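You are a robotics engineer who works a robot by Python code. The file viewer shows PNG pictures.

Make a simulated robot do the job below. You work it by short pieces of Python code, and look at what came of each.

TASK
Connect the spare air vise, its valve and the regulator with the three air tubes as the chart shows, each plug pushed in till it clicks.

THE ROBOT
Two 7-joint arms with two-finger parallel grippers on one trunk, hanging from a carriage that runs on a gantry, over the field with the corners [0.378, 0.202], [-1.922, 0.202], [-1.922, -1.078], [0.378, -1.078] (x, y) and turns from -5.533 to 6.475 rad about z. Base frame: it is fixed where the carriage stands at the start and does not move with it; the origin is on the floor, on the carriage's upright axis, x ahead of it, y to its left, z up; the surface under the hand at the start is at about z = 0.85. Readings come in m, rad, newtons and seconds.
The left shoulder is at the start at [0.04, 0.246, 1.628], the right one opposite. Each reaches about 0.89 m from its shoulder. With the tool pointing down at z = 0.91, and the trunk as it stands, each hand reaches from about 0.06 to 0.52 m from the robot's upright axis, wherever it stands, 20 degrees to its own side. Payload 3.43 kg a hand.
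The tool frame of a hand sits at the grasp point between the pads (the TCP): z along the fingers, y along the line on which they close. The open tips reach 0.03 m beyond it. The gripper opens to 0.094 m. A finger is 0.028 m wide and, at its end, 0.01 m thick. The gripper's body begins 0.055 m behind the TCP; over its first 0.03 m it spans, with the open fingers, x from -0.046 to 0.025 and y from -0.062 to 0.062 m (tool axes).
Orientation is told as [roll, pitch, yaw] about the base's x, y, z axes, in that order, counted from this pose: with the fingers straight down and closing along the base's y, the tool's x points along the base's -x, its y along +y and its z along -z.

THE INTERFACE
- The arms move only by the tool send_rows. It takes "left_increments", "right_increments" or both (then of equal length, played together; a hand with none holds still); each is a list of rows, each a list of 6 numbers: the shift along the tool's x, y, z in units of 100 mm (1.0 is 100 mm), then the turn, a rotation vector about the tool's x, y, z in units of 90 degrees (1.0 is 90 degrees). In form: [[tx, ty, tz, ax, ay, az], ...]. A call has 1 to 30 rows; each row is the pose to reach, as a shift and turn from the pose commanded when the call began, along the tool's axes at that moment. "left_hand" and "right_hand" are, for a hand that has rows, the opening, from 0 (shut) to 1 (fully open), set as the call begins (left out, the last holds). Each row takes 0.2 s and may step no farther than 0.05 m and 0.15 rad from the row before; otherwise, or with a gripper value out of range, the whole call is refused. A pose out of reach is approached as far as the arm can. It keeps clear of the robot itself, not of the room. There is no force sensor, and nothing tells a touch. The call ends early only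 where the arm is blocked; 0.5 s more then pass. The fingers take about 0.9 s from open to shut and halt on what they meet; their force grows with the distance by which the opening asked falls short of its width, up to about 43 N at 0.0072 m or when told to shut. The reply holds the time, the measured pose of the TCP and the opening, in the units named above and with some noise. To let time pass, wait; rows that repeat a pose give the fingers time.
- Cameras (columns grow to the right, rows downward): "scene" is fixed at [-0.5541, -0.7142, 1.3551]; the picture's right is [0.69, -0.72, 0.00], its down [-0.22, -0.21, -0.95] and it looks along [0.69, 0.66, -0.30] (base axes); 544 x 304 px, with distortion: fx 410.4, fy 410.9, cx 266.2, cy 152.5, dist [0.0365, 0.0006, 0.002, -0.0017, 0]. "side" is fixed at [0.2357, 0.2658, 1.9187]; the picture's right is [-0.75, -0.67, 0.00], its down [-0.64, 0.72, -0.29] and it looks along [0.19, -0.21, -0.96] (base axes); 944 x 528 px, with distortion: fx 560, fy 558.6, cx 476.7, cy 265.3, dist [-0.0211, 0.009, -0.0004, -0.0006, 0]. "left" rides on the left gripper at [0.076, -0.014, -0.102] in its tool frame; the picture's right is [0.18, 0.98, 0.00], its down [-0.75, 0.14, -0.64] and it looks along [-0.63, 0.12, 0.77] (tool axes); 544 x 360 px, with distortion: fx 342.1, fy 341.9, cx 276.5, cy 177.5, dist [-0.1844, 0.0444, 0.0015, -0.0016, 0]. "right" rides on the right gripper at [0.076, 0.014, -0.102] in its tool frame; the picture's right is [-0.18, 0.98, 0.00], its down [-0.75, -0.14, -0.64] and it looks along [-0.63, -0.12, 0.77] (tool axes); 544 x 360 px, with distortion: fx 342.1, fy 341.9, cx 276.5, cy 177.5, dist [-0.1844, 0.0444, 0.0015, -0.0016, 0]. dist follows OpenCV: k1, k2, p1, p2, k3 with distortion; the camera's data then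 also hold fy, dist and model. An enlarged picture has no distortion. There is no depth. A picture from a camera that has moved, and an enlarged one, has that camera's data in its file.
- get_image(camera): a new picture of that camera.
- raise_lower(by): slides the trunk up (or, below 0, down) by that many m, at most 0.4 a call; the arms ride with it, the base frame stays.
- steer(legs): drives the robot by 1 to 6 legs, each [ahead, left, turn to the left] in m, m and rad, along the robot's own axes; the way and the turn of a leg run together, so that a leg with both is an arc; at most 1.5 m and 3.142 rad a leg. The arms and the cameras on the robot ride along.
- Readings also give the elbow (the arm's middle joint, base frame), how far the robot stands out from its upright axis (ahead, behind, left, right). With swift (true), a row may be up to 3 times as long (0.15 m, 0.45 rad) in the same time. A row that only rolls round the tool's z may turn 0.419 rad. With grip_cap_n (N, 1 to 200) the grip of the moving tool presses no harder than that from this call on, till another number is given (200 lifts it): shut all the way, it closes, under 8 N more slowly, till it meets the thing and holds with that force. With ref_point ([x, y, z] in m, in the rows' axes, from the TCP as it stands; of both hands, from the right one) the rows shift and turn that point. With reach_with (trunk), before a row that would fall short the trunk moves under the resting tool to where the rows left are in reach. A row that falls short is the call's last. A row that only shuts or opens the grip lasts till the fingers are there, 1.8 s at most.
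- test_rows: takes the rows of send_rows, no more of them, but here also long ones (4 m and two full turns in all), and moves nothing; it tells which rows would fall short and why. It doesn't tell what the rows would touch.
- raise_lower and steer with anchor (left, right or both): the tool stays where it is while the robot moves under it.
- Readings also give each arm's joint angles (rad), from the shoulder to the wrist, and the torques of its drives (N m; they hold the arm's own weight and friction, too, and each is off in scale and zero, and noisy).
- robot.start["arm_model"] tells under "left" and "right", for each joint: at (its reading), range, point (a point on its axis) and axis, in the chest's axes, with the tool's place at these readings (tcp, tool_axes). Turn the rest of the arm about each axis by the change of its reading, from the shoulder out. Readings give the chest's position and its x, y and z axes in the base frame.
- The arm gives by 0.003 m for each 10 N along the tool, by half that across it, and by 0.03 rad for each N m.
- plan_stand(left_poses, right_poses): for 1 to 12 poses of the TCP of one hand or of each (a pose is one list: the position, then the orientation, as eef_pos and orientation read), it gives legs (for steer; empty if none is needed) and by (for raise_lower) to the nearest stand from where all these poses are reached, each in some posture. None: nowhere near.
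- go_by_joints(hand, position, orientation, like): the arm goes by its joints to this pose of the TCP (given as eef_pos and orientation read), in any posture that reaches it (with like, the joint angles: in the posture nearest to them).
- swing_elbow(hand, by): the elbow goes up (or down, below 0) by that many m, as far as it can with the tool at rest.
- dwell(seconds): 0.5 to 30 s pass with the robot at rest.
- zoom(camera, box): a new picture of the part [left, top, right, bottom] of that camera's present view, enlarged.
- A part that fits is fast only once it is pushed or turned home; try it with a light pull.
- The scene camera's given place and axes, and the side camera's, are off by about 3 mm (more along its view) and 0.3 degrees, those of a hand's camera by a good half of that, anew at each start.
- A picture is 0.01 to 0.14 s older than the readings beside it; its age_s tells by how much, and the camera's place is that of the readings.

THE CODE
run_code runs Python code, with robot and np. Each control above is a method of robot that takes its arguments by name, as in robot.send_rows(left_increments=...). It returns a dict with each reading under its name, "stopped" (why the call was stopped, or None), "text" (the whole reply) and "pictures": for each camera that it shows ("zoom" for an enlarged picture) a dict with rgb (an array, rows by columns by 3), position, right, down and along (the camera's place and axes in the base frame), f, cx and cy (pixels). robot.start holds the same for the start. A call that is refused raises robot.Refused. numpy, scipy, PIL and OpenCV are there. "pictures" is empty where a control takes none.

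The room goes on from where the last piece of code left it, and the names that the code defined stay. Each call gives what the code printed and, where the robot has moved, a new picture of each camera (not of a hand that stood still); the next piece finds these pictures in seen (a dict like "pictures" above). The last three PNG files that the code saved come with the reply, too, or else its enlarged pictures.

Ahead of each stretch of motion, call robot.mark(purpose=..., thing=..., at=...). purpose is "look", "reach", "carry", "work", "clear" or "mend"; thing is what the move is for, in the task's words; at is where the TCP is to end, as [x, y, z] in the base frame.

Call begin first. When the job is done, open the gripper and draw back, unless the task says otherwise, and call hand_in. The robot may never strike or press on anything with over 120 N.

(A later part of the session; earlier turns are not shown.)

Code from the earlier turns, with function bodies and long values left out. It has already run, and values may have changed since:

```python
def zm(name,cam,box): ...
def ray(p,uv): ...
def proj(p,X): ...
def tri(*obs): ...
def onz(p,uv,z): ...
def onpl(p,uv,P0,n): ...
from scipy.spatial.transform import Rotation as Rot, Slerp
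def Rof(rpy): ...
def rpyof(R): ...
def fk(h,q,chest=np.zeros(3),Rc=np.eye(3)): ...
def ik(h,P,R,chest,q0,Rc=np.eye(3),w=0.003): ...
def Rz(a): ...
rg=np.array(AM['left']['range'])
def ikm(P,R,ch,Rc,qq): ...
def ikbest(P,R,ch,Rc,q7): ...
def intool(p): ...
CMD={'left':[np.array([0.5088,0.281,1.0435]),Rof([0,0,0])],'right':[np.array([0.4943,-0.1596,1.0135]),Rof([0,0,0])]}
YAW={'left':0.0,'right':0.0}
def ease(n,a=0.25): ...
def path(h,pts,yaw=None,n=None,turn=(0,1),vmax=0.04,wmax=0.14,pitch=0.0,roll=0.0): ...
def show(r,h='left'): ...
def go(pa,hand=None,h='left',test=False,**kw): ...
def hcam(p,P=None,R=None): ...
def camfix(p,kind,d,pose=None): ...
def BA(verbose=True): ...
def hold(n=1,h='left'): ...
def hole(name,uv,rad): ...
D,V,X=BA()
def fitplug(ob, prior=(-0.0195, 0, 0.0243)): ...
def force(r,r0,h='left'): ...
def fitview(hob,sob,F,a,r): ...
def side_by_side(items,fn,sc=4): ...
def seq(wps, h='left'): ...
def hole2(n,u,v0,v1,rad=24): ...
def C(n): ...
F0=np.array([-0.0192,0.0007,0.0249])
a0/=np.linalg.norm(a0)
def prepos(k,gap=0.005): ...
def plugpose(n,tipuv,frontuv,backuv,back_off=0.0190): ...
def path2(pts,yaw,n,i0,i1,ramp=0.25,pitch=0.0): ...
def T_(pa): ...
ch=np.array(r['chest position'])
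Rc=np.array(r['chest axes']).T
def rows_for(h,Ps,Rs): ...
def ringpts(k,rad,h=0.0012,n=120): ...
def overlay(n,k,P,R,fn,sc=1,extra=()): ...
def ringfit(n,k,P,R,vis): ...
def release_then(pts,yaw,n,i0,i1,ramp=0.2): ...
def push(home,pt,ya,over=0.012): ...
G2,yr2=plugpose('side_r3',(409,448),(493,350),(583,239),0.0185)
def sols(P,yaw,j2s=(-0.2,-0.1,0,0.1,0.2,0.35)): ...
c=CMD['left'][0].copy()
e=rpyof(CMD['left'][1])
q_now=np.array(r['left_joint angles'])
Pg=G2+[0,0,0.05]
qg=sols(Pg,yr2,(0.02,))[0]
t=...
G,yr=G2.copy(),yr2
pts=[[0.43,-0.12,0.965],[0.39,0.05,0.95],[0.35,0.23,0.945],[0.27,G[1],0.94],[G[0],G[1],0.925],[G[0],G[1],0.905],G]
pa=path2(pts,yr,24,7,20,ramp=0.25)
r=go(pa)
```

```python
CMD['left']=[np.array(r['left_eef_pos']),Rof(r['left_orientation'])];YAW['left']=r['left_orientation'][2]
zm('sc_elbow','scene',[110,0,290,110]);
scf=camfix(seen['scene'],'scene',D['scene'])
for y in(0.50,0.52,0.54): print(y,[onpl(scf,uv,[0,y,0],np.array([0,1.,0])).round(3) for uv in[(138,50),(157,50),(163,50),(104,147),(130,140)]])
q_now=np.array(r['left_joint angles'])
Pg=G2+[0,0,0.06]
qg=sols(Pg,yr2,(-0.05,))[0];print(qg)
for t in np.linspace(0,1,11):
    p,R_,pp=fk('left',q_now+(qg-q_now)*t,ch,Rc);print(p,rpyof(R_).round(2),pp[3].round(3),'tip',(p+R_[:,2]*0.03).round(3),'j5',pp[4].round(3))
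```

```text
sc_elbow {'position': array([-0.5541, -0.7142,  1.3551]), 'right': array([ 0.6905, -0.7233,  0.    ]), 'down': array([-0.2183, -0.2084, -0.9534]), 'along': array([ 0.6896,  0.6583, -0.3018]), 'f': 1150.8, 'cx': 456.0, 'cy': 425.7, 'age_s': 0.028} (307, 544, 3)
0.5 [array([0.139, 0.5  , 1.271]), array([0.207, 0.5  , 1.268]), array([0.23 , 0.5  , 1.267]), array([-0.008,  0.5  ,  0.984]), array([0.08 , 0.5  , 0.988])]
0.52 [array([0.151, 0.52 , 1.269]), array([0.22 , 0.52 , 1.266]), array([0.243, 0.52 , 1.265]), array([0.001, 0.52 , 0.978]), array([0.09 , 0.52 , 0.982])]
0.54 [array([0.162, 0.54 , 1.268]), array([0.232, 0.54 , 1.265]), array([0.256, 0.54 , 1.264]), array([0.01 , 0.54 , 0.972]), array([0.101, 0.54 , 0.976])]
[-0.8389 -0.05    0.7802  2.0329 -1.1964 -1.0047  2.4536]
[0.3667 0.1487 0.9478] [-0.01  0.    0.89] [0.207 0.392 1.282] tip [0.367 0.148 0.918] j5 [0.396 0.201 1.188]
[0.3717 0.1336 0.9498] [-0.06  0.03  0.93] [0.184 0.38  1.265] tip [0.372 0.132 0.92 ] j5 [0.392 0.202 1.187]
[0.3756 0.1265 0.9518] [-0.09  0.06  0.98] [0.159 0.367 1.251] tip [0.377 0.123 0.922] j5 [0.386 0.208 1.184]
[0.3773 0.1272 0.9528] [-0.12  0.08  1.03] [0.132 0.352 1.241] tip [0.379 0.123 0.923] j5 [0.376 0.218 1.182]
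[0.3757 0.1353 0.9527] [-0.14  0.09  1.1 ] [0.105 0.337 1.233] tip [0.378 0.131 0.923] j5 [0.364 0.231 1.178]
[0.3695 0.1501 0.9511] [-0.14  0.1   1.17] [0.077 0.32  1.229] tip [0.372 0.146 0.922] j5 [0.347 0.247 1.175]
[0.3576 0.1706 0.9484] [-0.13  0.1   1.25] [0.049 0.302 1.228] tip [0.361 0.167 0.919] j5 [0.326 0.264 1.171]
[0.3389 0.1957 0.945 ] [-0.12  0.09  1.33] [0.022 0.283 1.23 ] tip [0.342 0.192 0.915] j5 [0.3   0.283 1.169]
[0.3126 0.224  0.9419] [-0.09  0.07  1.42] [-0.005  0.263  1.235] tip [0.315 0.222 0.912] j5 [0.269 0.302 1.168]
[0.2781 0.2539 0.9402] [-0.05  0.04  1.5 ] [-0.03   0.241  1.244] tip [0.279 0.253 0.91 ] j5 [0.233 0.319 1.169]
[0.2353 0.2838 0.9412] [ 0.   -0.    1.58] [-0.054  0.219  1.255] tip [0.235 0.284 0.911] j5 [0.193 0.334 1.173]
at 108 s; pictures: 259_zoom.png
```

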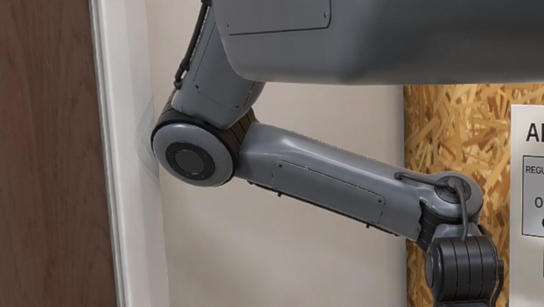

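```python
robot.mark(purpose='mend',thing='red air tube, second plug; elbow back in from the door frame',at=list(Pg))
def gj():
    return robot.go_by_joints(hand='left',position=list(map(float,Pg)),orientation=[0.0,0.0,float(yr2)],like=list(map(float,qg)))
try:
    r=gj();ok=True
except robot.Refused as ex:
    print('refused',ex);ok=False
if ok:
    CMD['left']=[Pg.copy(),Rof([0,0,yr2])];YAW['left']=yr2;show(r)
    pa=path('left',[G],n=5);t=T_(pa);print(t)
    if not r['stopped'] and np.linalg.norm(np.array(r['left_eef_pos'])-Pg)<0.004 and t.startswith('every'):
        robot.mark(purpose='reach',thing='red air tube, second plug',at=list(G))
        r=go(pa);zm('L43','left',[200,60,380,230]);
```

```text
t 111.5 stopped None pos [0.2354 0.2835 0.9408] err mm [ 0.1 -0.3 -0.4] ori [-0.004, 0.002, 1.577] w 0.0303
  q [-0.836, -0.056, 0.789, 2.037, -1.206, -1.002, 2.45] tau [-7.26, 2.73, 2.92, 5.46, -0.18, -0.06, -0.24] elbow [-0.0519, 0.2158, 1.2558] chest [0.0454, -0.0847, 1.4968]
every row is in reach
t 112.8 stopped None pos [0.2342 0.2834 0.8823] err mm [-1.1 -0.4  1.1] ori [-0.004, 0.004, 1.577] w 0.0303
  q [-0.82, -0.051, 0.67, 1.861, -0.852, -0.96, 2.155] tau [-8.31, 1.82, 2.87, 5.54, -0.05, -0.02, -0.28] elbow [-0.0485, 0.214, 1.2485] chest [0.0453, -0.0847, 1.4968]
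L43 {'position': array([0.2499, 0.2066, 0.9852]), 'right': array([-0.982 , -0.1891, -0.0024]), 'down': array([-0.147 ,  0.756 ,  0.6379]), 'along': array([-0.1188,  0.6267, -0.7701]), 'f': 694.8, 'cx': 242.2, 'cy': 249.3, 'age_s': 0.048} (358, 544, 3)
at 113 s; pictures: scene, left, side, 263_zoom.png
```

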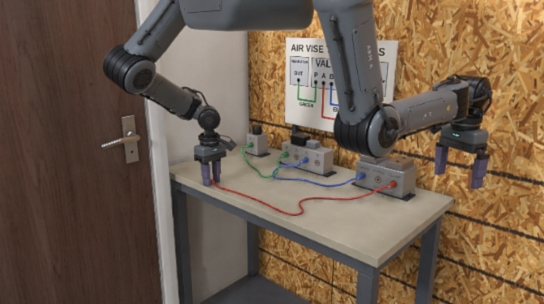

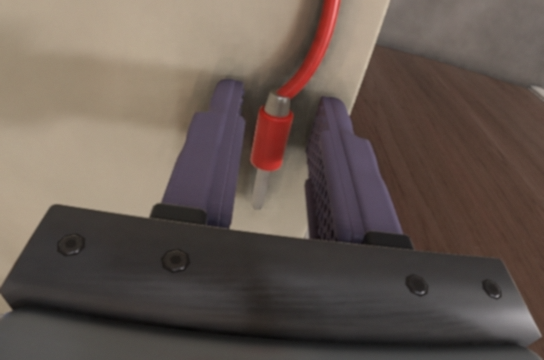

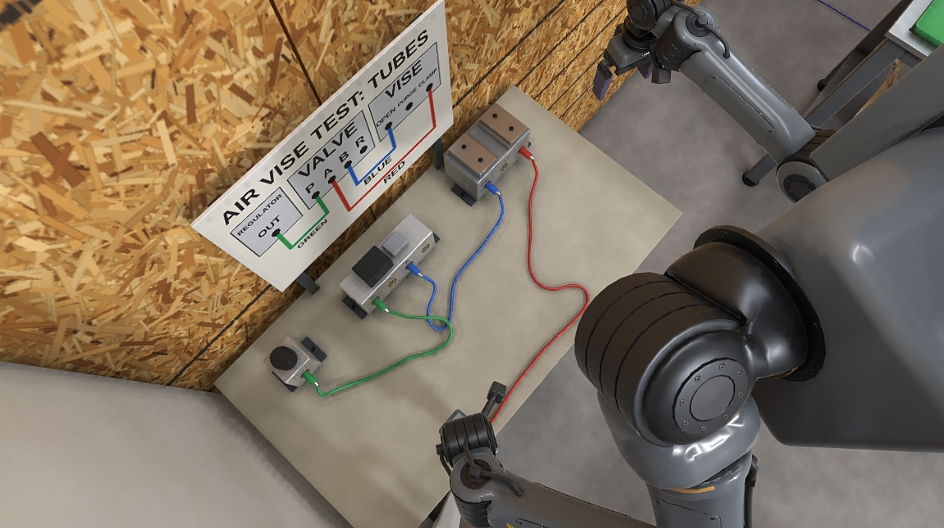

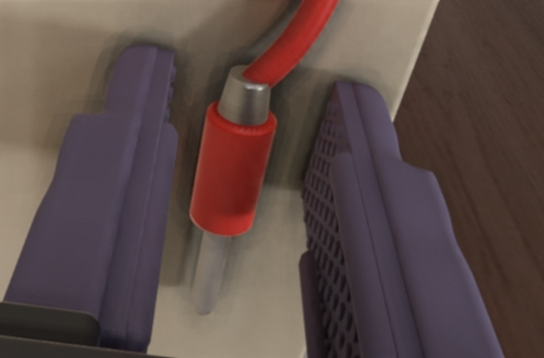

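```python
r=go(hold(1),hand=0.0)
pre=prepos('A',0.005)
Pl=G+[0.012,-0.008,0.062]
ql=sols(Pl,yr2-0.1,(-0.03,))[0];print(ql)
Pg=np.array([0.445,pre[1],0.965])
ss=sols(Pg,0.0,(-0.15,-0.12,-0.09,-0.06,-0.03,0.0,0.05));print(np.array(ss).round(2))
qg=min(ss,key=lambda q:abs(q[4]-0.1));print(qg)
for t in np.linspace(0,1,11):
    p,R_,pp=fk('left',ql+(qg-ql)*t,ch,Rc);print(p,rpyof(R_).round(2),pp[3].round(2),'pin',(p+R_@np.array([-0.05,0,0.025])).round(3),'tip',(p+R_[:,2]*0.03).round(3))
```

```text
t 113.8 stopped None pos [0.234  0.2833 0.8822] err mm [-1.3 -0.5  1. ] ori [0.002, -0.001, 1.583] w 0.0124
  q [-0.819, -0.051, 0.67, 1.861, -0.85, -0.969, 2.159] tau [-7.22, 2.16, 2.61, 5.4, -0.22, -0.11, -0.19] elbow [-0.0492, 0.2113, 1.248] chest [0.0453, -0.0847, 1.4968]
[-0.8123 -0.03    0.7612  2.0388 -1.2321 -1.0302  2.4145]
[[-0.3  -0.15  0.45  1.96  0.01 -1.62 -0.13]
 [-0.31 -0.12  0.39  1.95  0.21 -1.62 -0.26]
 [-0.32 -0.09  0.33  1.95  0.38 -1.62 -0.38]
 [-0.31 -0.06  0.28  1.94  0.55 -1.63 -0.49]
 [-0.31 -0.03  0.24  1.93  0.7  -1.64 -0.59]
 [-0.3  -0.    0.2   1.91  0.85 -1.65 -0.69]
 [-0.28  0.05  0.14  1.89  1.06 -1.67 -0.83]]
[-0.3035 -0.15    0.4473  1.9566  0.0086 -1.6198 -0.1314]
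[0.2473 0.2758 0.9432] [0.   0.   1.48] [-0.05  0.22  1.25] pin [0.252 0.326 0.918] tip [0.247 0.276 0.913]
[0.2776 0.2712 0.9387] [-0.03 -0.04  1.33] [-0.03  0.21  1.24] pin [0.291 0.321 0.916] tip [0.279 0.272 0.909]
[0.3053 0.2661 0.9364] [-0.04 -0.09  1.18] [-0.02  0.2   1.23] pin [0.326 0.314 0.916] tip [0.307 0.268 0.906]
[0.3304 0.26   0.9358] [-0.03 -0.12  1.03] [-0.01  0.19  1.22] pin [0.358 0.305 0.917] tip [0.333 0.263 0.906]
[0.3529 0.2528 0.9367] [-0.   -0.14  0.89] [0.   0.18 1.21] pin [0.387 0.294 0.919] tip [0.356 0.256 0.907]
[0.3729 0.2439 0.9388] [ 0.03 -0.15  0.74] [0.02 0.17 1.2 ] pin [0.412 0.28  0.921] tip [0.376 0.248 0.909]
[0.3907 0.2332 0.942 ] [ 0.06 -0.13  0.59] [0.03 0.16 1.19] pin [0.434 0.264 0.924] tip [0.393 0.237 0.912]
[0.4065 0.2204 0.9461] [ 0.07 -0.1   0.45] [0.04 0.15 1.18] pin [0.453 0.245 0.926] tip [0.408 0.224 0.916]
[0.4207 0.2053 0.9512] [ 0.07 -0.07  0.3 ] [0.06 0.14 1.18] pin [0.469 0.222 0.93 ] tip [0.422 0.208 0.921]
[0.4334 0.1879 0.9575] [ 0.04 -0.03  0.15] [0.07 0.13 1.17] pin [0.483 0.197 0.934] tip [0.434 0.189 0.928]
[0.445  0.1682 0.965 ] [ 0.  0. -0.] [0.09 0.12 1.17] pin [0.495 0.168 0.94 ] tip [0.445 0.168 0.935]
at 114 s; pictures: scene, left, side
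```

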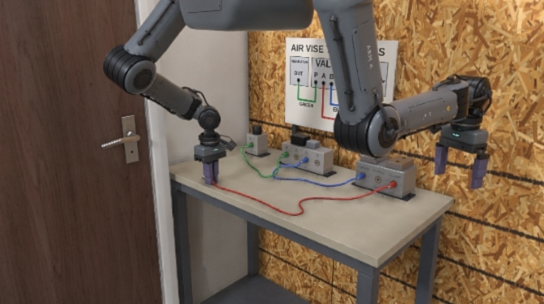

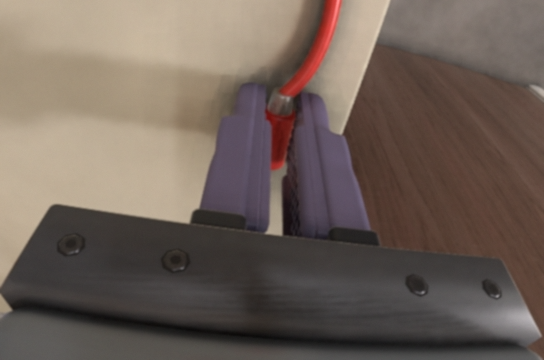

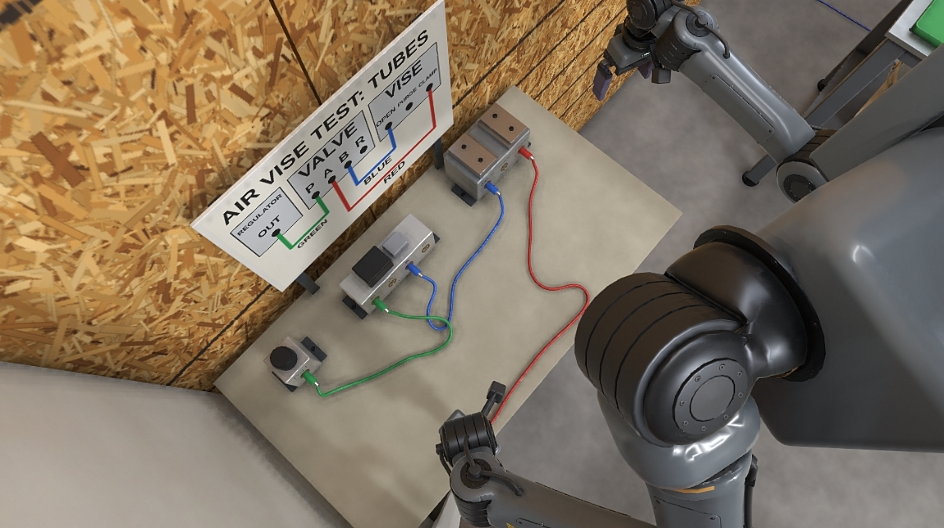

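```python
qg=min(ss,key=lambda q:abs(q[4]-0.5))
robot.mark(purpose='carry',thing='red air tube, plug to valve port A',at=list(pre))
r=go(path('left',[G+[0,0,0.035],Pl],yaw=yr2-0.1,n=4,turn=(0.4,1)))
if not r['stopped'] and r['left_width']>0.01:
    r=robot.go_by_joints(hand='left',position=list(map(float,Pg)),orientation=[0.0,0.0,0.0],like=list(map(float,qg)))
    CMD['left']=[Pg.copy(),Rof([0,0,0])];YAW['left']=0.0;show(r)
    pa=path('left',[[0.46,pre[1],0.935],[0.468,pre[1],pre[2]],pre],n=6);t=T_(pa);print(t)
    if not r['stopped'] and np.linalg.norm(np.array(r['left_eef_pos'])-Pg)<0.004 and t.startswith('every'):
        r=go(pa);rfree=r
        zm('sc44','scene',[276,141,316,166]);zm('L44','left',[40,70,440,260]);zm('L44b','left',[245,180,315,240]);
```

```text
t 115.2 stopped None pos [0.2492 0.2763 0.9431] err mm [ 1.9  0.5 -0.1] ori [-0.003, -0.001, 1.485] w 0.0124
  q [-0.808, -0.031, 0.766, 2.04, -1.237, -1.031, 2.419] tau [-7.53, 2.16, 2.86, 5.22, -0.05, 0.06, -0.29] elbow [-0.046, 0.2233, 1.2476] chest [0.0453, -0.0847, 1.4969]
Traceback (most recent call last):
  File "code89", line 6, in <module>
    r=robot.go_by_joints(hand='left',position=list(map(float,Pg)),orientation=[0.0,0.0,0.0],like=list(map(float,qg)))
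Refused: it found no way there; nothing moved
at 115 s; pictures: scene, left, side
```

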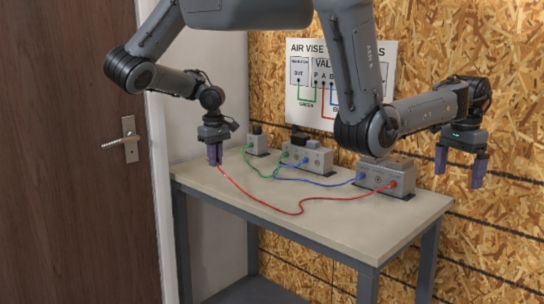

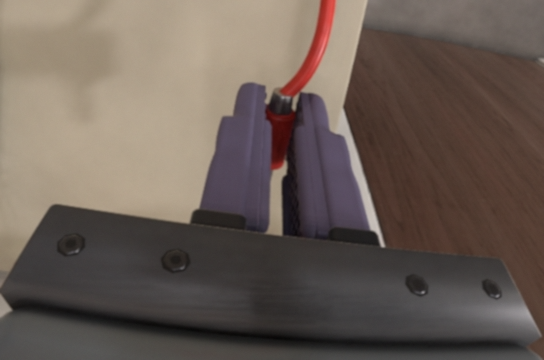

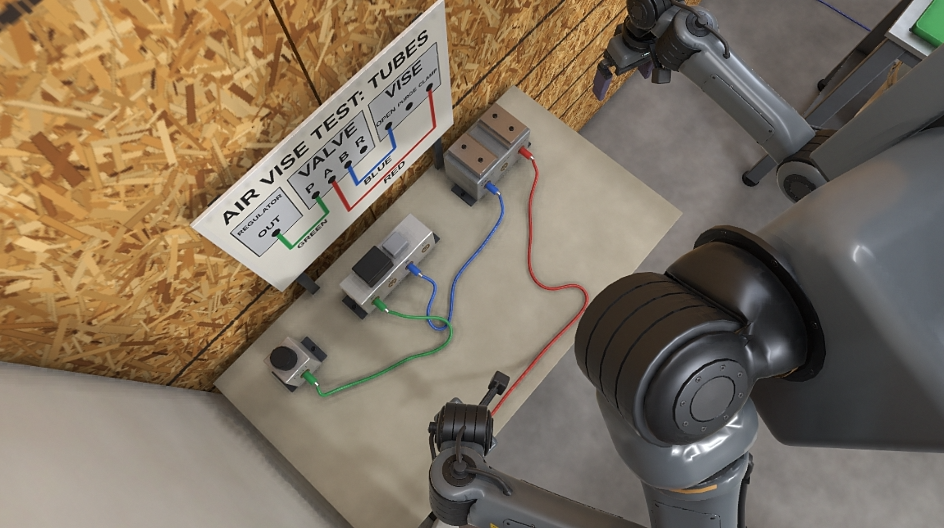

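```python
def jac(q):
    p,R_,_=fk('left',q,ch,Rc);J=np.zeros((6,7))
    for i in range(7):
        d=q.copy();d[i]+=1e-5;p2,R2,_=fk('left',d,ch,Rc);J[:3,i]=(p2-p)/1e-5;J[3:,i]=Rot.from_matrix(R2@R_.T).as_rotvec()/1e-5
    return p,R_,J
def simrows(q,pa,sub=3):
    q=np.array(q,float);out=[];p0,R0_,_=fk('left',q,ch,Rc)
    for P_,R_ in zip(pa[0],pa[1]):
        for k in range(1,sub+1):
            Pt_=p0+(P_-p0)*k/sub;Rt_=Rot.from_rotvec(Rot.from_matrix(R_@R0_.T).as_rotvec()*k/sub).as_matrix()@R0_
            p,Rr,J=jac(q);e=np.r_[Pt_-p,Rot.from_matrix(Rt_@Rr.T).as_rotvec()];free=np.ones(7,bool)
            for _ in range(3):
                Jf=J*free;dq=Jf.T@np.linalg.solve(Jf@Jf.T+1e-6*np.eye(6),e);bad=((q+dq<rg[:,0])|(q+dq>rg[:,1]))&free
                if not bad.any(): break
                free&=~bad
            q=np.clip(q+dq,rg[:,0],rg[:,1])
        p0,R0_=P_,R_;out.append(q.copy())
    return np.array(out)
def mk(P0,y0,*a,**k):
    sv=(CMD['left'],YAW['left']);CMD['left']=[np.array(P0),Rof([0,0,y0])];YAW['left']=y0
    pa=path2(*a,**k);CMD['left'],YAW['left']=sv;return pa
pc=prepos('CLAMP',0.005);G1_=np.array([0.2745,0.2843,0.8812])
v=simrows([-0.787,0.145,0.56,1.817,-0.913,-0.946,2.396],mk(G1_,1.5737,[[0.2775,0.2823,0.92],[0.315,0.23,0.95],[0.34,0.05,0.96],[0.36,-0.14,0.95],[0.41,pc[1],0.925],[0.45,pc[1],pc[2]],pc],0.0,22,2,18,ramp=0.22));print('r1 carry row 8,9',v[7:9].round(2))
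v=simrows([-0.468,0.49,-0.01,2.049,-1.46,-1.14,3.0],mk([0.3306,0.1145,0.9545],0.956,[[0.36,0.04,0.948],[0.38,-0.12,0.945],[0.41,pc[1],0.925],[0.45,pc[1],pc[2]],pc],0.0,18,0,8,ramp=0.3));print('to CLAMP',v[-1].round(2))
v=simrows([0.775,0.19,-1.11,1.213,-1.46,-0.812,2.709],mk([0.48,-0.195,0.98],0,[[0.43,-0.12,0.965],[0.39,0.05,0.95],[0.35,0.23,0.945],[0.27,G[1],0.94],[G[0],G[1],0.925],[G[0],G[1],0.905],G],yr,24,7,20,ramp=0.25))
for i in (11,13,14,15): print('back',i+1,v[i].round(2),fk('left',v[i],ch,Rc)[2][3].round(3))
q_now=np.array(r['left_joint angles'])
pts=[[0.31,0.235,0.945],[0.39,0.175,0.945],[0.44,pre[1],0.94],[0.465,pre[1],pre[2]],pre]
pa=path2(pts,0.0,15,0,12,ramp=0.25);v=simrows(q_now,pa)
for q,P_ in zip(v,pa[0]): print(q.round(2),fk('left',q,ch,Rc)[2][3].round(3),P_)
print(T_(pa))
```

```text
max step 0.036 0.105
r1 carry row 8,9 [[-0.52  0.48  0.05  2.06 -1.44 -1.13  2.97]
 [-0.42  0.49 -0.09  2.03 -1.44 -1.16  2.97]]
max step 0.031 0.137
to CLAMP [ 0.71  0.12 -1.11  1.01 -1.22 -0.84  2.44]
max step 0.034 0.132
back 12 [ 0.01  0.89 -0.67  1.96 -1.26 -0.86  3.  ] [0.279 0.36  1.271]
back 14 [-0.35  0.94 -0.33  2.   -1.13 -0.83  3.  ] [0.218 0.4   1.294]
back 15 [-0.54  0.94 -0.16  2.02 -1.06 -0.81  3.  ] [0.187 0.414 1.308]
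back 16 [-0.71  0.92 -0.    2.02 -1.   -0.78  3.  ] [0.155 0.424 1.322]
max step 0.024 0.135
[-0.81 -0.02  0.75  2.04 -1.23 -1.03  2.37] [-0.044  0.227  1.249] [0.2499 0.274  0.9433]
[-0.81  0.02  0.71  2.04 -1.23 -1.03  2.29] [-0.038  0.238  1.248] [0.2578 0.2689 0.9435]
[-0.79  0.07  0.67  2.04 -1.26 -1.05  2.23] [-0.027  0.248  1.244] [0.2709 0.2602 0.9438]
[-0.75  0.12  0.62  2.03 -1.3  -1.07  2.2 ] [-0.009  0.258  1.236] [0.2891 0.248  0.9442]
[-0.69  0.17  0.57  2.01 -1.35 -1.09  2.18] [0.013 0.267 1.226] [0.3086 0.2348 0.9445]
[-0.63  0.22  0.51  1.99 -1.41 -1.11  2.16] [0.037 0.274 1.218] [0.328  0.2215 0.9447]
[-0.57  0.29  0.43  1.96 -1.45 -1.11  2.15] [0.064 0.287 1.213] [0.3475 0.2083 0.9447]
[-0.51  0.38  0.34  1.93 -1.46 -1.08  2.14] [0.095 0.303 1.213] [0.3673 0.1955 0.9444]
[-0.44  0.47  0.23  1.89 -1.46 -1.05  2.11] [0.127 0.317 1.215] [0.3877 0.1838 0.9438]
[-0.36  0.52  0.15  1.84 -1.46 -1.03  2.03] [0.157 0.321 1.215] [0.4094 0.1747 0.9424]
[-0.28  0.55  0.1   1.77 -1.45 -1.01  1.9 ] [0.181 0.318 1.214] [0.4319 0.1699 0.938 ]
[-0.22  0.56  0.07  1.69 -1.41 -1.01  1.79] [0.198 0.314 1.212] [0.452  0.1685 0.9293]
[-0.18  0.56  0.05  1.63 -1.37 -1.    1.74] [0.209 0.31  1.211] [0.4662 0.1682 0.9227]
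[-0.15  0.56  0.04  1.6  -1.36 -1.    1.72] [0.216 0.307 1.21 ] [0.4754 0.1682 0.9205]
[-0.14  0.56  0.04  1.59 -1.36 -1.    1.72] [0.219 0.306 1.21 ] [0.4785 0.1682 0.9203]
every row is in reach
at 115 s; pictures: scene, side
```

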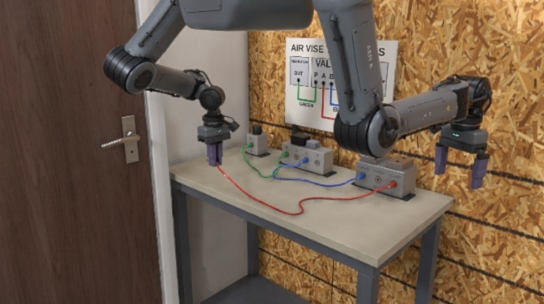

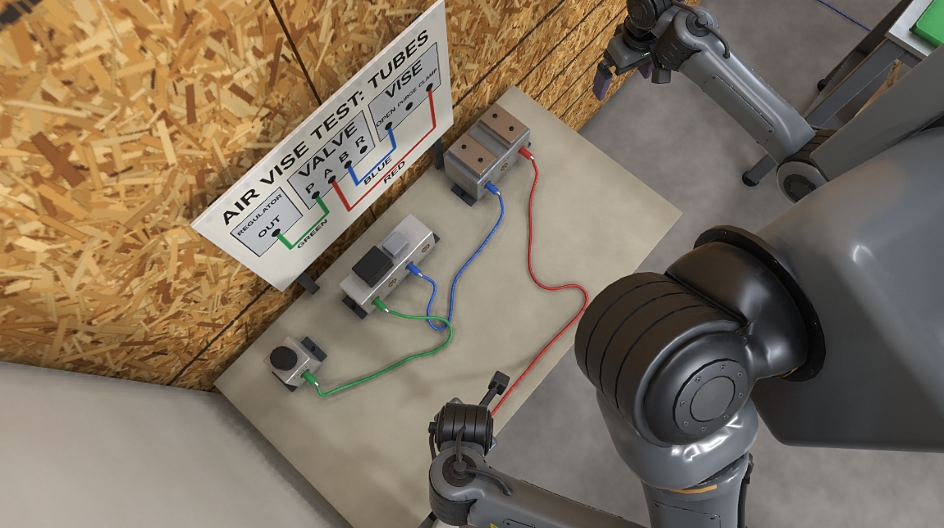

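```python
print('plain j5 point',fk('left',v[-1],ch,Rc)[2][4])
pts=[[0.31,0.245,0.95],[0.39,0.19,0.955],[0.44,pre[1],0.95],[0.465,pre[1],pre[2]],pre]
base_=path2(pts,0.0,17,0,12,ramp=0.25)
def tilted(ro,pi_,n=17,m=14):
    w=np.r_[np.sin(np.pi*np.arange(1,m+1)/m)**1.0,np.zeros(n-m)]
    return base_[0],[Rot.from_rotvec([ro*b,pi_*b,0]).as_matrix()@R_ for R_,b in zip(base_[1],w)],base_[2]
for ro,pi_ in [(0,-0.15),(0.1,-0.15),(0.15,-0.1),(0.2,0),(0.2,-0.2),(0.3,-0.1),(-0.1,-0.15),(0,-0.28)]:
    pa=tilted(ro,pi_);v=simrows(q_now,pa,sub=2);el=np.array([fk('left',q,ch,Rc)[2][3] for q in v])
    st=max(np.linalg.norm(Rot.from_matrix(b@a_.T).as_rotvec()) for a_,b in zip([CMD['left'][1]]+pa[1][:-1],pa[1]))
    print(ro,pi_,v[-1].round(2),'elbow ymax',el[:,1].max().round(3),'j5pt',fk('left',v[-1],ch,Rc)[2][4].round(3),'step',round(st,3),'min j2',v[:,1].min().round(2))
```

```text
plain j5 point [0.4882 0.2333 1.1524]
max step 0.021 0.135
0 -0.15 [-0.15  0.47  0.14  1.58 -1.4  -1.08  1.64] elbow ymax 0.298 j5pt [0.484 0.237 1.147] step 0.138 min j2 -0.04
0.1 -0.15 [-0.08  0.79 -0.27  1.61 -1.24 -0.79  1.9 ] elbow ymax 0.412 j5pt [0.497 0.221 1.165] step 0.14 min j2 -0.05
0.15 -0.1 [-0.12  0.08  0.55  1.6  -1.32 -1.43  1.12] elbow ymax 0.297 j5pt [0.445 0.238 1.121] step 0.14 min j2 -0.04
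0.2 0 [-0.12  0.08  0.55  1.6  -1.32 -1.43  1.12] elbow ymax 0.272 j5pt [0.445 0.238 1.121] step 0.141 min j2 -0.11
0.2 -0.2 [-0.14 -0.    0.59  1.65 -1.07 -1.49  0.82] elbow ymax 0.335 j5pt [0.426 0.225 1.117] step 0.147 min j2 -0.08
0.3 -0.1 [-0.14 -0.02  0.59  1.66 -1.01 -1.49  0.77] elbow ymax 0.352 j5pt [0.422 0.222 1.116] step 0.15 min j2 -0.08
-0.1 -0.15 [-0.15  0.46  0.15  1.58 -1.4  -1.09  1.64] elbow ymax 0.305 j5pt [0.483 0.237 1.147] step 0.14 min j2 -0.03
0 -0.28 [-0.14  0.59  0.    1.59 -1.35 -0.97  1.74] elbow ymax 0.321 j5pt [0.49  0.232 1.154] step 0.147 min j2 -0.06
at 115 s; pictures: none, as the robot has not moved
```

```python
pts=[[0.31,0.235,0.945],[0.39,0.175,0.945],[0.44,pre[1],0.94],[0.465,pre[1],pre[2]],pre]
pa=path2(pts,0.0,15,0,12,ramp=0.25)
robot.mark(purpose='carry',thing='red air tube, plug to valve port A',at=list(pre))
r=go(pa);rfree=r
if np.linalg.norm(np.array(r['left_eef_pos'])-pre)<0.01:
    zm('sc44','scene',[276,141,316,166]);zm('L44','left',[40,70,440,260]);zm('L44b','left',[245,180,315,240]);
else: print(r['text'])
```

```text
max step 0.024 0.135
t 118.5 stopped None pos [0.4789 0.1669 0.9202] err mm [ 0.4 -1.3 -0.1] ori [-0.004, 0.0, -0.001] w 0.0124
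  q [-0.089, 0.761, -0.225, 1.609, -1.251, -0.815, 1.876] tau [10.83, 7.59, 4.47, 4.95, -0.1, -0.04, -0.26] elbow [0.2523, 0.3462, 1.2495] chest [0.0455, -0.0846, 1.4985]
sc44 {'position': array([-0.5541, -0.7142,  1.3551]), 'right': array([ 0.6905, -0.7233,  0.    ]), 'down': array([-0.2183, -0.2084, -0.9534]), 'along': array([ 0.6896,  0.6583, -0.3018]), 'f': 5042.7, 'cx': -94.4, 'cy': 141.1, 'age_s': 0.039} (307, 544, 3)
L44 {'position': array([0.4031, 0.1527, 1.023 ]), 'right': array([-0.1835,  0.9831, -0.0024]), 'down': array([0.7532, 0.1422, 0.6422]), 'along': array([ 0.6317,  0.1161, -0.7665]), 'f': 422.8, 'cx': 327.3, 'cy': 197.6, 'age_s': 0.032} (358, 544, 3)
L44b {'position': array([0.4031, 0.1527, 1.023 ]), 'right': array([-0.1835,  0.9831, -0.0024]), 'down': array([0.7532, 0.1422, 0.6422]), 'along': array([ 0.6317,  0.1161, -0.7665]), 'f': 2025.9, 'cx': 250.8, 'cy': -15.1, 'age_s': 0.032} (358, 544, 3)
at 119 s; pictures: scene, left, side, 273_zoom.png, 274_zoom.png, 275_zoom.png
```

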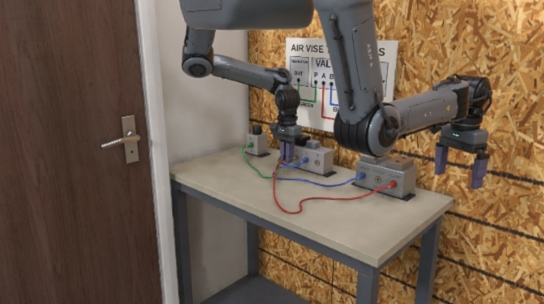

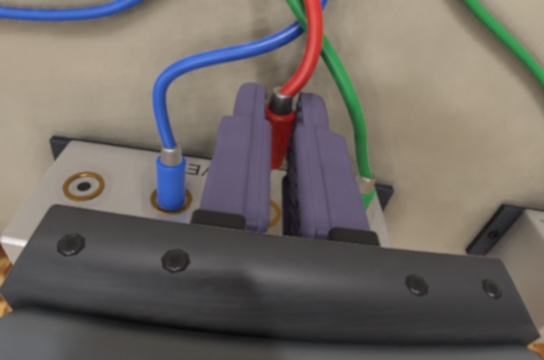

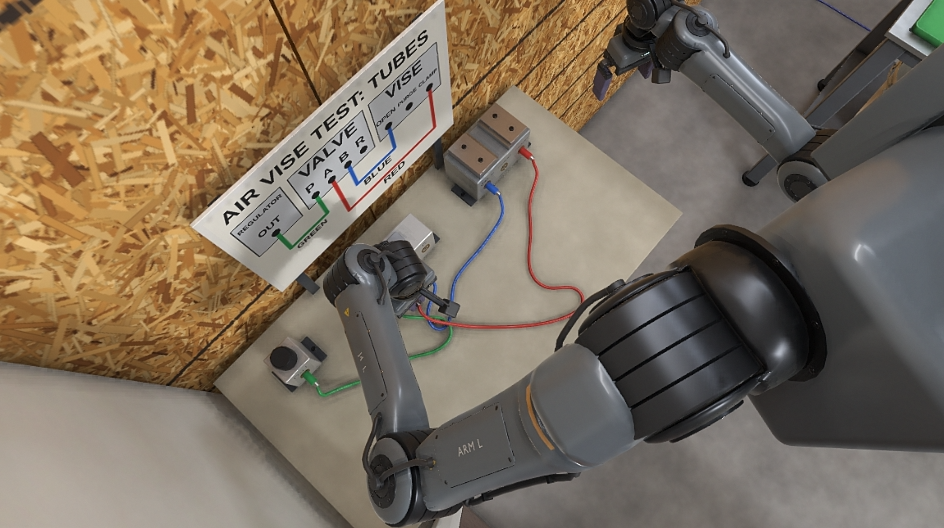

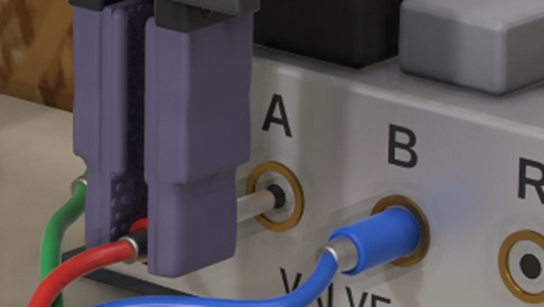

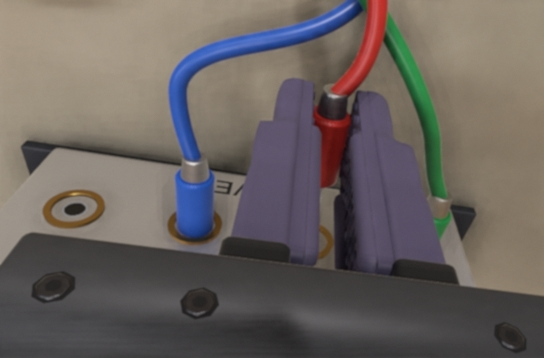

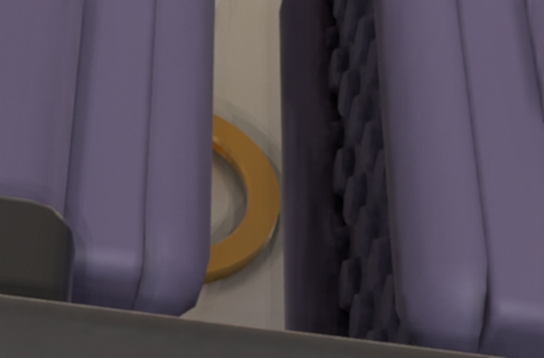

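```python
print(fk('left',np.array(r['left_joint angles']),ch,Rc)[2][3:].round(3),r['stands out'])
side_by_side([('sc44',(225,155,315,245)),('sc44',(95,205,185,290))],'tip.png',5)
uv=ringfit('L44b','A',np.array(r['left_eef_pos']),Rof(r['left_orientation']),[(216,100),(280,100),(282,325),(198,312),(212,260)])
hR=hole('L44',(75,209),16)[0];print(hR,proj(C('sc44'),X['A']))
F=F0+[-0.0005,0,0.0003]
P,R=fitview([('L44','R',hR,0.7),('L44b','A',uv,2.0)],[],F,a0,r)
tip=P+R@(F+0.03*a0);print('tip-port mm',((tip-X['A'])*1000).round(1),'axis',R@a0)
print('pred tip centre',proj(C('sc44'),P+R@(F+0.027*a0)),'nut',proj(C('sc44'),P+R@(F-0.034*a0)))
```

```text
[[0.253 0.345 1.247]
 [0.497 0.223 1.164]
 [0.48  0.169 1.111]
 [0.48  0.169 1.056]] [0.54, 0.094, 0.551, 0.305]
ring shift (np.float32(832.0), 0, -7) 5593.0
[ 74.2805 208.7852] [274.4972 194.8708]
res [-0.3  0.8  0.2 -0.4  0.1  0.   0.8 -0.5 -0.1  0.4] dP [0.1 0.  0.8] rpy [-0.0049 -0.0002 -0.0003]
tip-port mm [-3.9 -1.3  0.4] axis [ 1.      0.0027 -0.0048]
pred tip centre [262.8333 199.8036] nut [125.1804 248.4756]
at 119 s; pictures: tip.png
```

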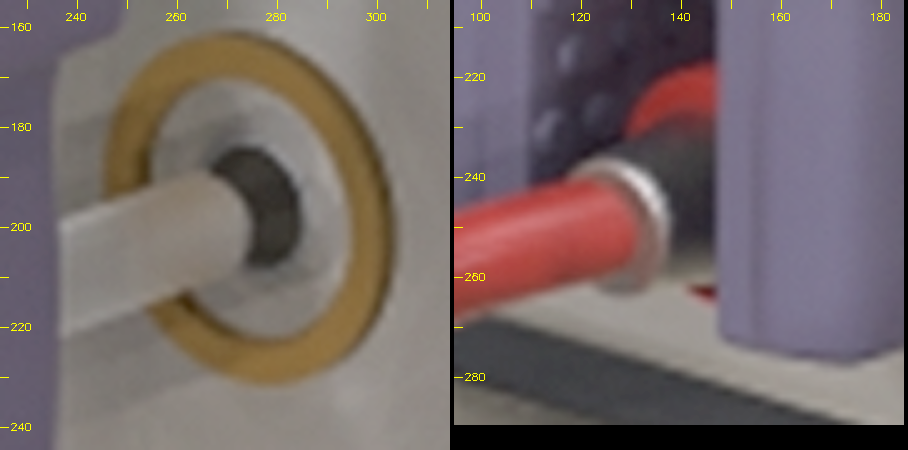

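```python
e=tip-X['A'];pt,ya=-0.004,-0.002
home=CMD['left'][0]+[0.0312-e[0],-e[1]-0.049*ya,-e[2]+0.049*pt];print(home)
pa=seq([(home-[0.034,0,0],0,pt,ya,2),(home-[0.028,0,0],0,pt,ya,2),(home-[0.014,0,0],0,pt,ya,3),(home+[0.005,0,0.0006],0,pt-0.006,ya,4),(home+[0.012,0,0.0012],0,pt-0.012,ya,2)])
v=simrows(r['left_joint angles'],pa,sub=1);print(fk('left',v[-1],ch,Rc)[2][3:5])
robot.mark(purpose='work',thing='red air tube, push plug into valve port A',at=list(home))
r=go(pa);print('force by hand',force(r,rfree))
zm('sc45','scene',[276,141,316,166]);zm('L45b','left',[245,140,315,200]);
print('nut at home',proj(C('sc45'),X['A']-[0.033,0,0]))
```

```text
[0.5136 0.1696 0.9197]
[[0.2816 0.328  1.2443]
 [0.5348 0.2247 1.1649]]
t 121.4 stopped None pos [0.5138 0.1689 0.9186] err mm [-11.8  -0.7  -2.3] ori [0.004, 0.016, -0.008] w 0.0124
  q [0.047, 0.733, -0.253, 1.463, -1.293, -0.81, 1.822] tau [26.86, 10.14, 8.33, 5.07, 2.97, -0.87, -0.32] elbow [0.2844, 0.3258, 1.2455] chest [0.0439, -0.084, 1.4985]
force by hand [14.5  0.1 -1.3]
sc45 {'position': array([-0.5541, -0.7142,  1.3551]), 'right': array([ 0.6905, -0.7233,  0.    ]), 'down': array([-0.2183, -0.2084, -0.9534]), 'along': array([ 0.6896,  0.6583, -0.3018]), 'f': 5042.7, 'cx': -94.4, 'cy': 141.1, 'age_s': 0.031} (307, 544, 3)
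L45b {'position': array([0.4393, 0.1544, 1.0223]), 'right': array([-0.176 ,  0.9844,  0.0062]), 'down': array([0.7641, 0.1326, 0.6313]), 'along': array([ 0.6206,  0.1159, -0.7755]), 'f': 2032.5, 'cx': 250.7, 'cy': 224.1, 'age_s': 0.024} (358, 544, 3)
nut at home [201.2647 221.1238]
at 121 s; pictures: scene, right, left, side, 278_zoom.png, 279_zoom.png
```

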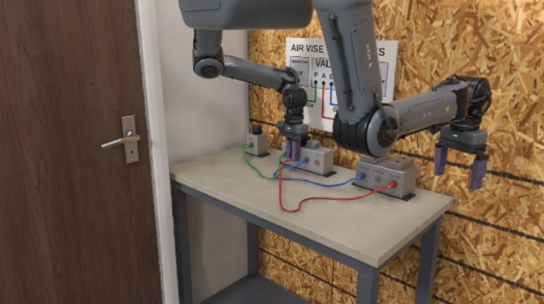

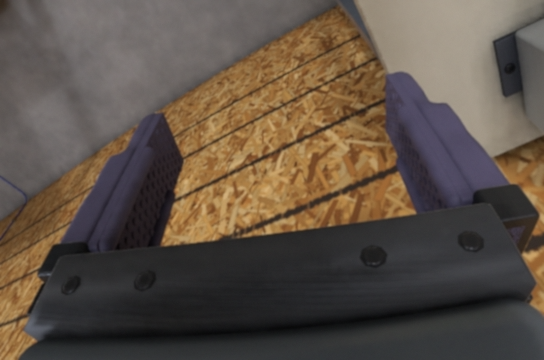

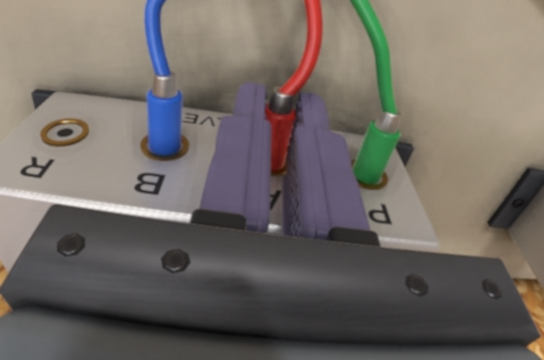

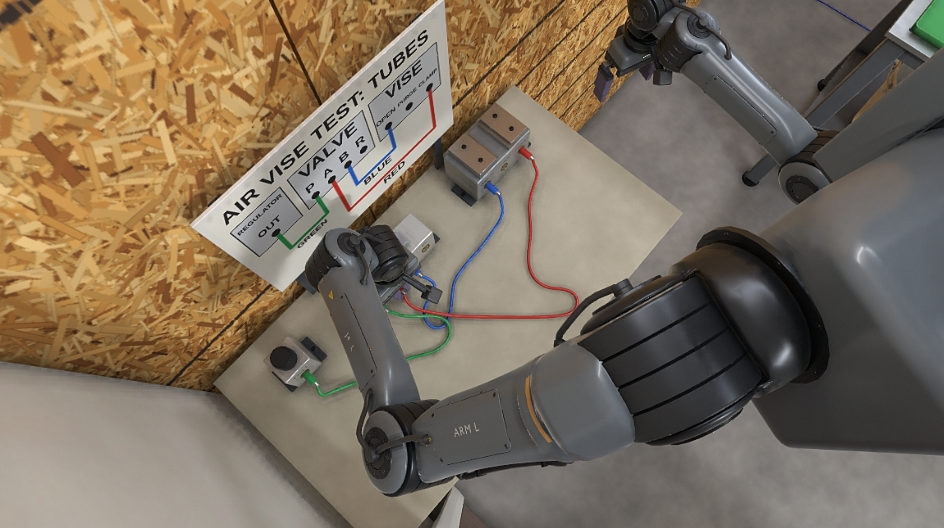

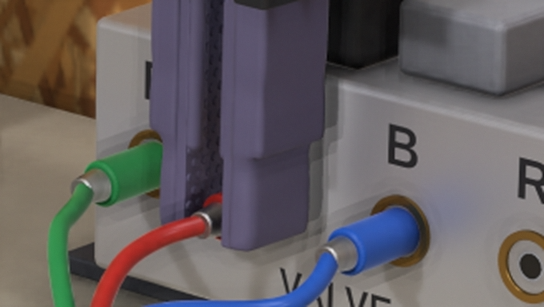

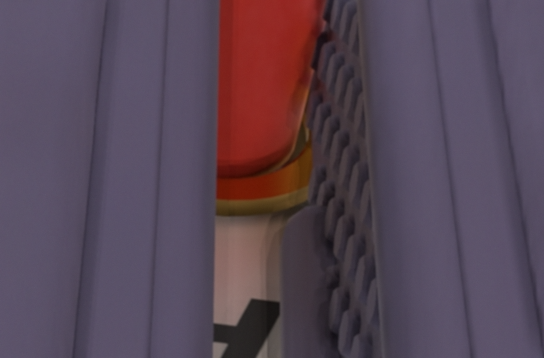

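```python
robot.mark(purpose='work',thing='red air tube, light pull on the plug in A',at=list(home))
r=go(seq([(home+[-0.0038,0,-0.0003],0,-0.001,ya,4)]));print('force by hand',force(r,rfree))
zm('L46b','left',[245,140,315,200]);
c=CMD['left'][0].copy();e=rpyof(CMD['left'][1])
pa=seq([(c,e[0],e[1],e[2],1),(c+[0,0,0.012],0,0,0,1),(c+[-0.005,-0.001,0.036],0,0,0,1),(np.array([0.492,0.163,0.97]),0,0,0.0,1),(np.array([0.482,0.158,0.974]),0,0,0.0,1)])
v=simrows(r['left_joint angles'],pa)
for q in v: print(q.round(2),fk('left',q,ch,Rc)[2][3:5].round(3).tolist())
print(T_(pa))
Pg=np.array([0.41,0.09,1.03])
ss=sols(Pg,0.0,(-0.1,-0.05,0.0,0.05));print(np.array(ss).round(2))
qg=min(ss,key=lambda q:abs(q[4]+0.3))
for t in np.linspace(0,1,9):
    p,R_,pp=fk('left',v[-1]+(qg-v[-1])*t,ch,Rc);print(p,rpyof(R_).round(2),pp[3].round(2),pp[4].round(2),'tip',(p+R_[:,2]*0.03).round(3))
```

```text
t 122.5 stopped None pos [0.5144 0.1695 0.919 ] err mm [ 4.6 -0.1 -0.4] ori [0.004, -0.006, 0.001] w 0.0125
  q [0.012, 0.74, -0.248, 1.496, -1.258, -0.817, 1.822] tau [11.01, 7.47, 3.7, 5.8, -0.96, 0.51, -0.32] elbow [0.2775, 0.329, 1.2442] chest [0.0461, -0.0846, 1.4985]
force by hand [-4.5 -1.4  4.8]
L46b {'position': array([0.4375, 0.1549, 1.022 ]), 'right': array([-0.1829,  0.9831,  0.0032]), 'down': array([0.75  , 0.1374, 0.647 ]), 'along': array([ 0.6357,  0.1208, -0.7625]), 'f': 2032.5, 'cx': 250.7, 'cy': 224.1, 'age_s': 0.037} (358, 544, 3)
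[ 0.01  0.74 -0.24  1.5  -1.27 -0.81  1.83] [[0.273, 0.332, 1.244], [0.524, 0.224, 1.163]]
[ 0.01  0.75 -0.23  1.54 -1.32 -0.81  1.88] [[0.275, 0.335, 1.247], [0.527, 0.224, 1.175]]
[-0.    0.77 -0.2   1.62 -1.42 -0.81  1.98] [[0.275, 0.341, 1.252], [0.527, 0.22, 1.2]]
[-0.01  0.81 -0.22  1.7  -1.46 -0.78  2.09] [[0.275, 0.35, 1.26], [0.519, 0.211, 1.215]]
[-0.03  0.83 -0.24  1.75 -1.46 -0.78  2.14] [[0.273, 0.354, 1.263], [0.511, 0.204, 1.22]]
every row is in reach
[[-0.42 -0.1   0.19  2.21 -0.07 -1.77  0.21]
 [-0.43 -0.05  0.13  2.21  0.05 -1.77  0.15]
 [-0.43  0.    0.08  2.2   0.17 -1.78  0.1 ]
 [-0.43  0.05  0.03  2.2   0.29 -1.78  0.05]]
[0.4819 0.158  0.974 ] [-0.  0. -0.] [0.27 0.35 1.26] [0.51 0.2  1.22] tip [0.482 0.158 0.944]
[0.4989 0.106  0.9739] [-0.06 -0.15 -0.09] [0.25 0.33 1.24] [0.49 0.18 1.21] tip [0.503 0.104 0.944]
[0.5124 0.0696 0.9833] [-0.07 -0.28 -0.13] [0.23 0.31 1.21] [0.47 0.16 1.2 ] tip [0.52  0.066 0.955]
[0.5204 0.0501 0.9967] [-0.04 -0.36 -0.15] [0.2  0.29 1.2 ] [0.45 0.14 1.2 ] tip [0.531 0.047 0.969]
[0.5203 0.046  1.0096] [ 0.   -0.39 -0.14] [0.17 0.26 1.18] [0.42 0.13 1.2 ] tip [0.531 0.045 0.982]
[0.5097 0.0535 1.0191] [ 0.04 -0.36 -0.11] [0.14 0.23 1.17] [0.4  0.12 1.2 ] tip [0.52  0.054 0.991]
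[0.4873 0.0669 1.0246] [ 0.06 -0.27 -0.07] [0.11 0.2  1.17] [0.38 0.11 1.2 ] tip [0.495 0.068 0.996]
[0.4533 0.0808 1.0273] [ 0.05 -0.15 -0.03] [0.08 0.17 1.17] [0.36 0.11 1.2 ] tip [0.458 0.082 0.998]
[0.41 0.09 1.03] [-0. -0. -0.] [0.05 0.14 1.18] [0.34 0.11 1.2 ] tip [0.41 0.09 1.  ]
at 122 s; pictures: scene, right, side, 282_zoom.png
```

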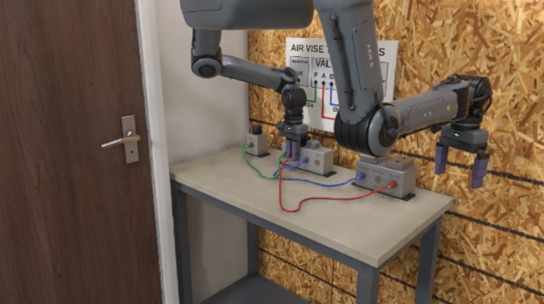

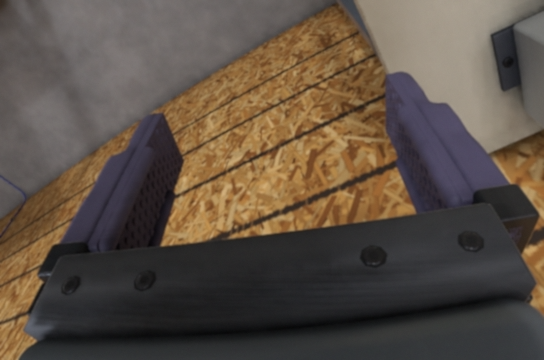

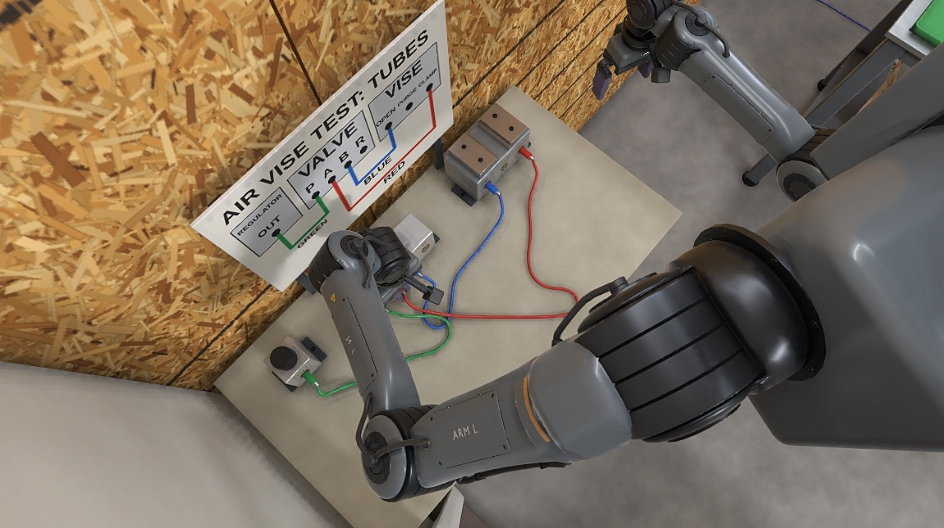

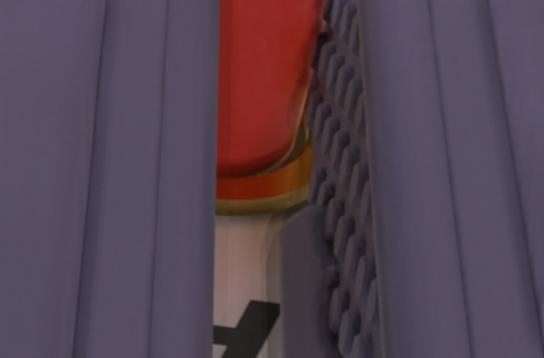

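```python
for end in ([0.44,0.08,1.03],[0.45,0.05,1.02],[0.46,0.12,1.0]):
    pa=path('left',[c+[-0.001,0,0.04],[0.49,0.15,0.99],end],n=10)
    v=simrows(r['left_joint angles'],pa,sub=2);el=np.array([fk('left',q,ch,Rc)[2][3] for q in v])
    print(end,v[-1].round(2),'elbow ymax',el[:,1].max().round(3),el[-1].round(3),T_(pa))
```

```text
[0.44, 0.08, 1.03] [ 0.47  1.01 -0.93  2.04 -1.46 -0.62  2.73] elbow ymax 0.362 [0.362 0.353 1.326] every row is in reach
[0.45, 0.05, 1.02] [ 0.57  0.92 -1.03  1.96 -1.46 -0.63  2.76] elbow ymax 0.356 [0.381 0.325 1.316] every row is in reach
[0.46, 0.12, 1.0] [ 0.14  0.94 -0.54  1.9  -1.46 -0.7   2.43] elbow ymax 0.363 [0.311 0.363 1.293] every row is in reach
at 122 s; pictures: scene, side
```

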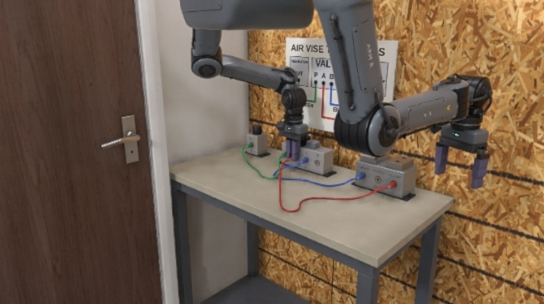

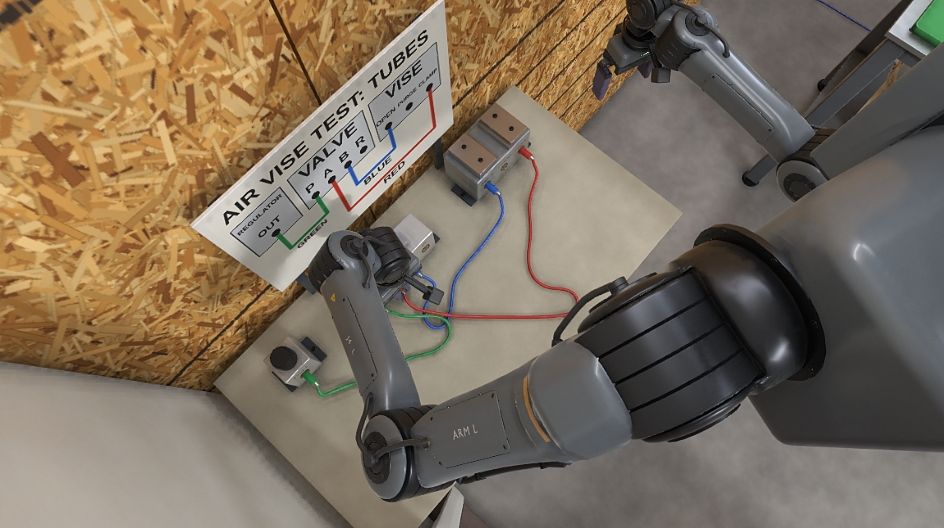

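```python
end=np.array([0.45,0.05,1.02])
robot.mark(purpose='clear',thing='red air tube, plug in A',at=list(end))
r=go(seq([(c,e[0],e[1],e[2],1),(c+[0,0,0.010],0,0,0,1),(c+[-0.003,0,0.030],0,0,0,1)]),hand=0.32)
if not r['stopped']:
    r=go(path('left',[[0.50,0.16,0.985],[0.475,0.11,1.01],end],n=7),hand=1.0)
zm('scF1','scene',[235,135,335,190]);zm('scF2','scene',[330,160,420,210]);zm('sideF','side',[260,130,620,420]);
```

```text
t 124.0 stopped None pos [0.5058 0.1704 0.9506] err mm [-1.   0.8  1.2] ori [0.001, -0.001, 0.001] w 0.0305
  q [0.019, 0.82, -0.269, 1.614, -1.368, -0.759, 1.995] tau [14.1, 8.59, 4.6, 4.17, -0.19, 0.08, -0.28] elbow [0.2805, 0.3503, 1.2618] chest [0.0456, -0.0853, 1.4977]
t 125.9 stopped None pos [0.4502 0.0475 1.0215] err mm [ 0.2 -2.5  1.5] ori [-0.001, -0.002, 0.003] w 0.0942
  q [0.599, 0.923, -1.066, 1.965, -1.457, -0.616, 2.777] tau [16.65, 5.01, 5.05, 3.39, -0.11, -0.01, -0.26] elbow [0.387, 0.3239, 1.3179] chest [0.0461, -0.0852, 1.4978]
scF1 {'position': array([-0.5541, -0.7142,  1.3551]), 'right': array([ 0.6905, -0.7233,  0.    ]), 'down': array([-0.2183, -0.2084, -0.9534]), 'along': array([ 0.6896,  0.6583, -0.3018]), 'f': 2234.2, 'cx': 169.5, 'cy': 99.1, 'age_s': 0.035} (307, 544, 3)
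scF2 {'position': array([-0.5541, -0.7142,  1.3551]), 'right': array([ 0.6905, -0.7233,  0.    ]), 'down': array([-0.2183, -0.2084, -0.9534]), 'along': array([ 0.6896,  0.6583, -0.3018]), 'f': 2492.6, 'cx': -387.3, 'cy': -42.8, 'age_s': 0.035} (307, 544, 3)
sideF {'position': array([0.2357, 0.2658, 1.9187]), 'right': array([-0.7469, -0.665 ,  0.    ]), 'down': array([-0.6372,  0.7157, -0.2859]), 'along': array([ 0.1901, -0.2135, -0.9583]), 'f': 1003.4, 'cx': 537.9, 'cy': 243.7, 'age_s': 0.041} (523, 944, 3)
at 126 s; pictures: scene, left, side, 291_zoom.png, 292_zoom.png, 293_zoom.png
```

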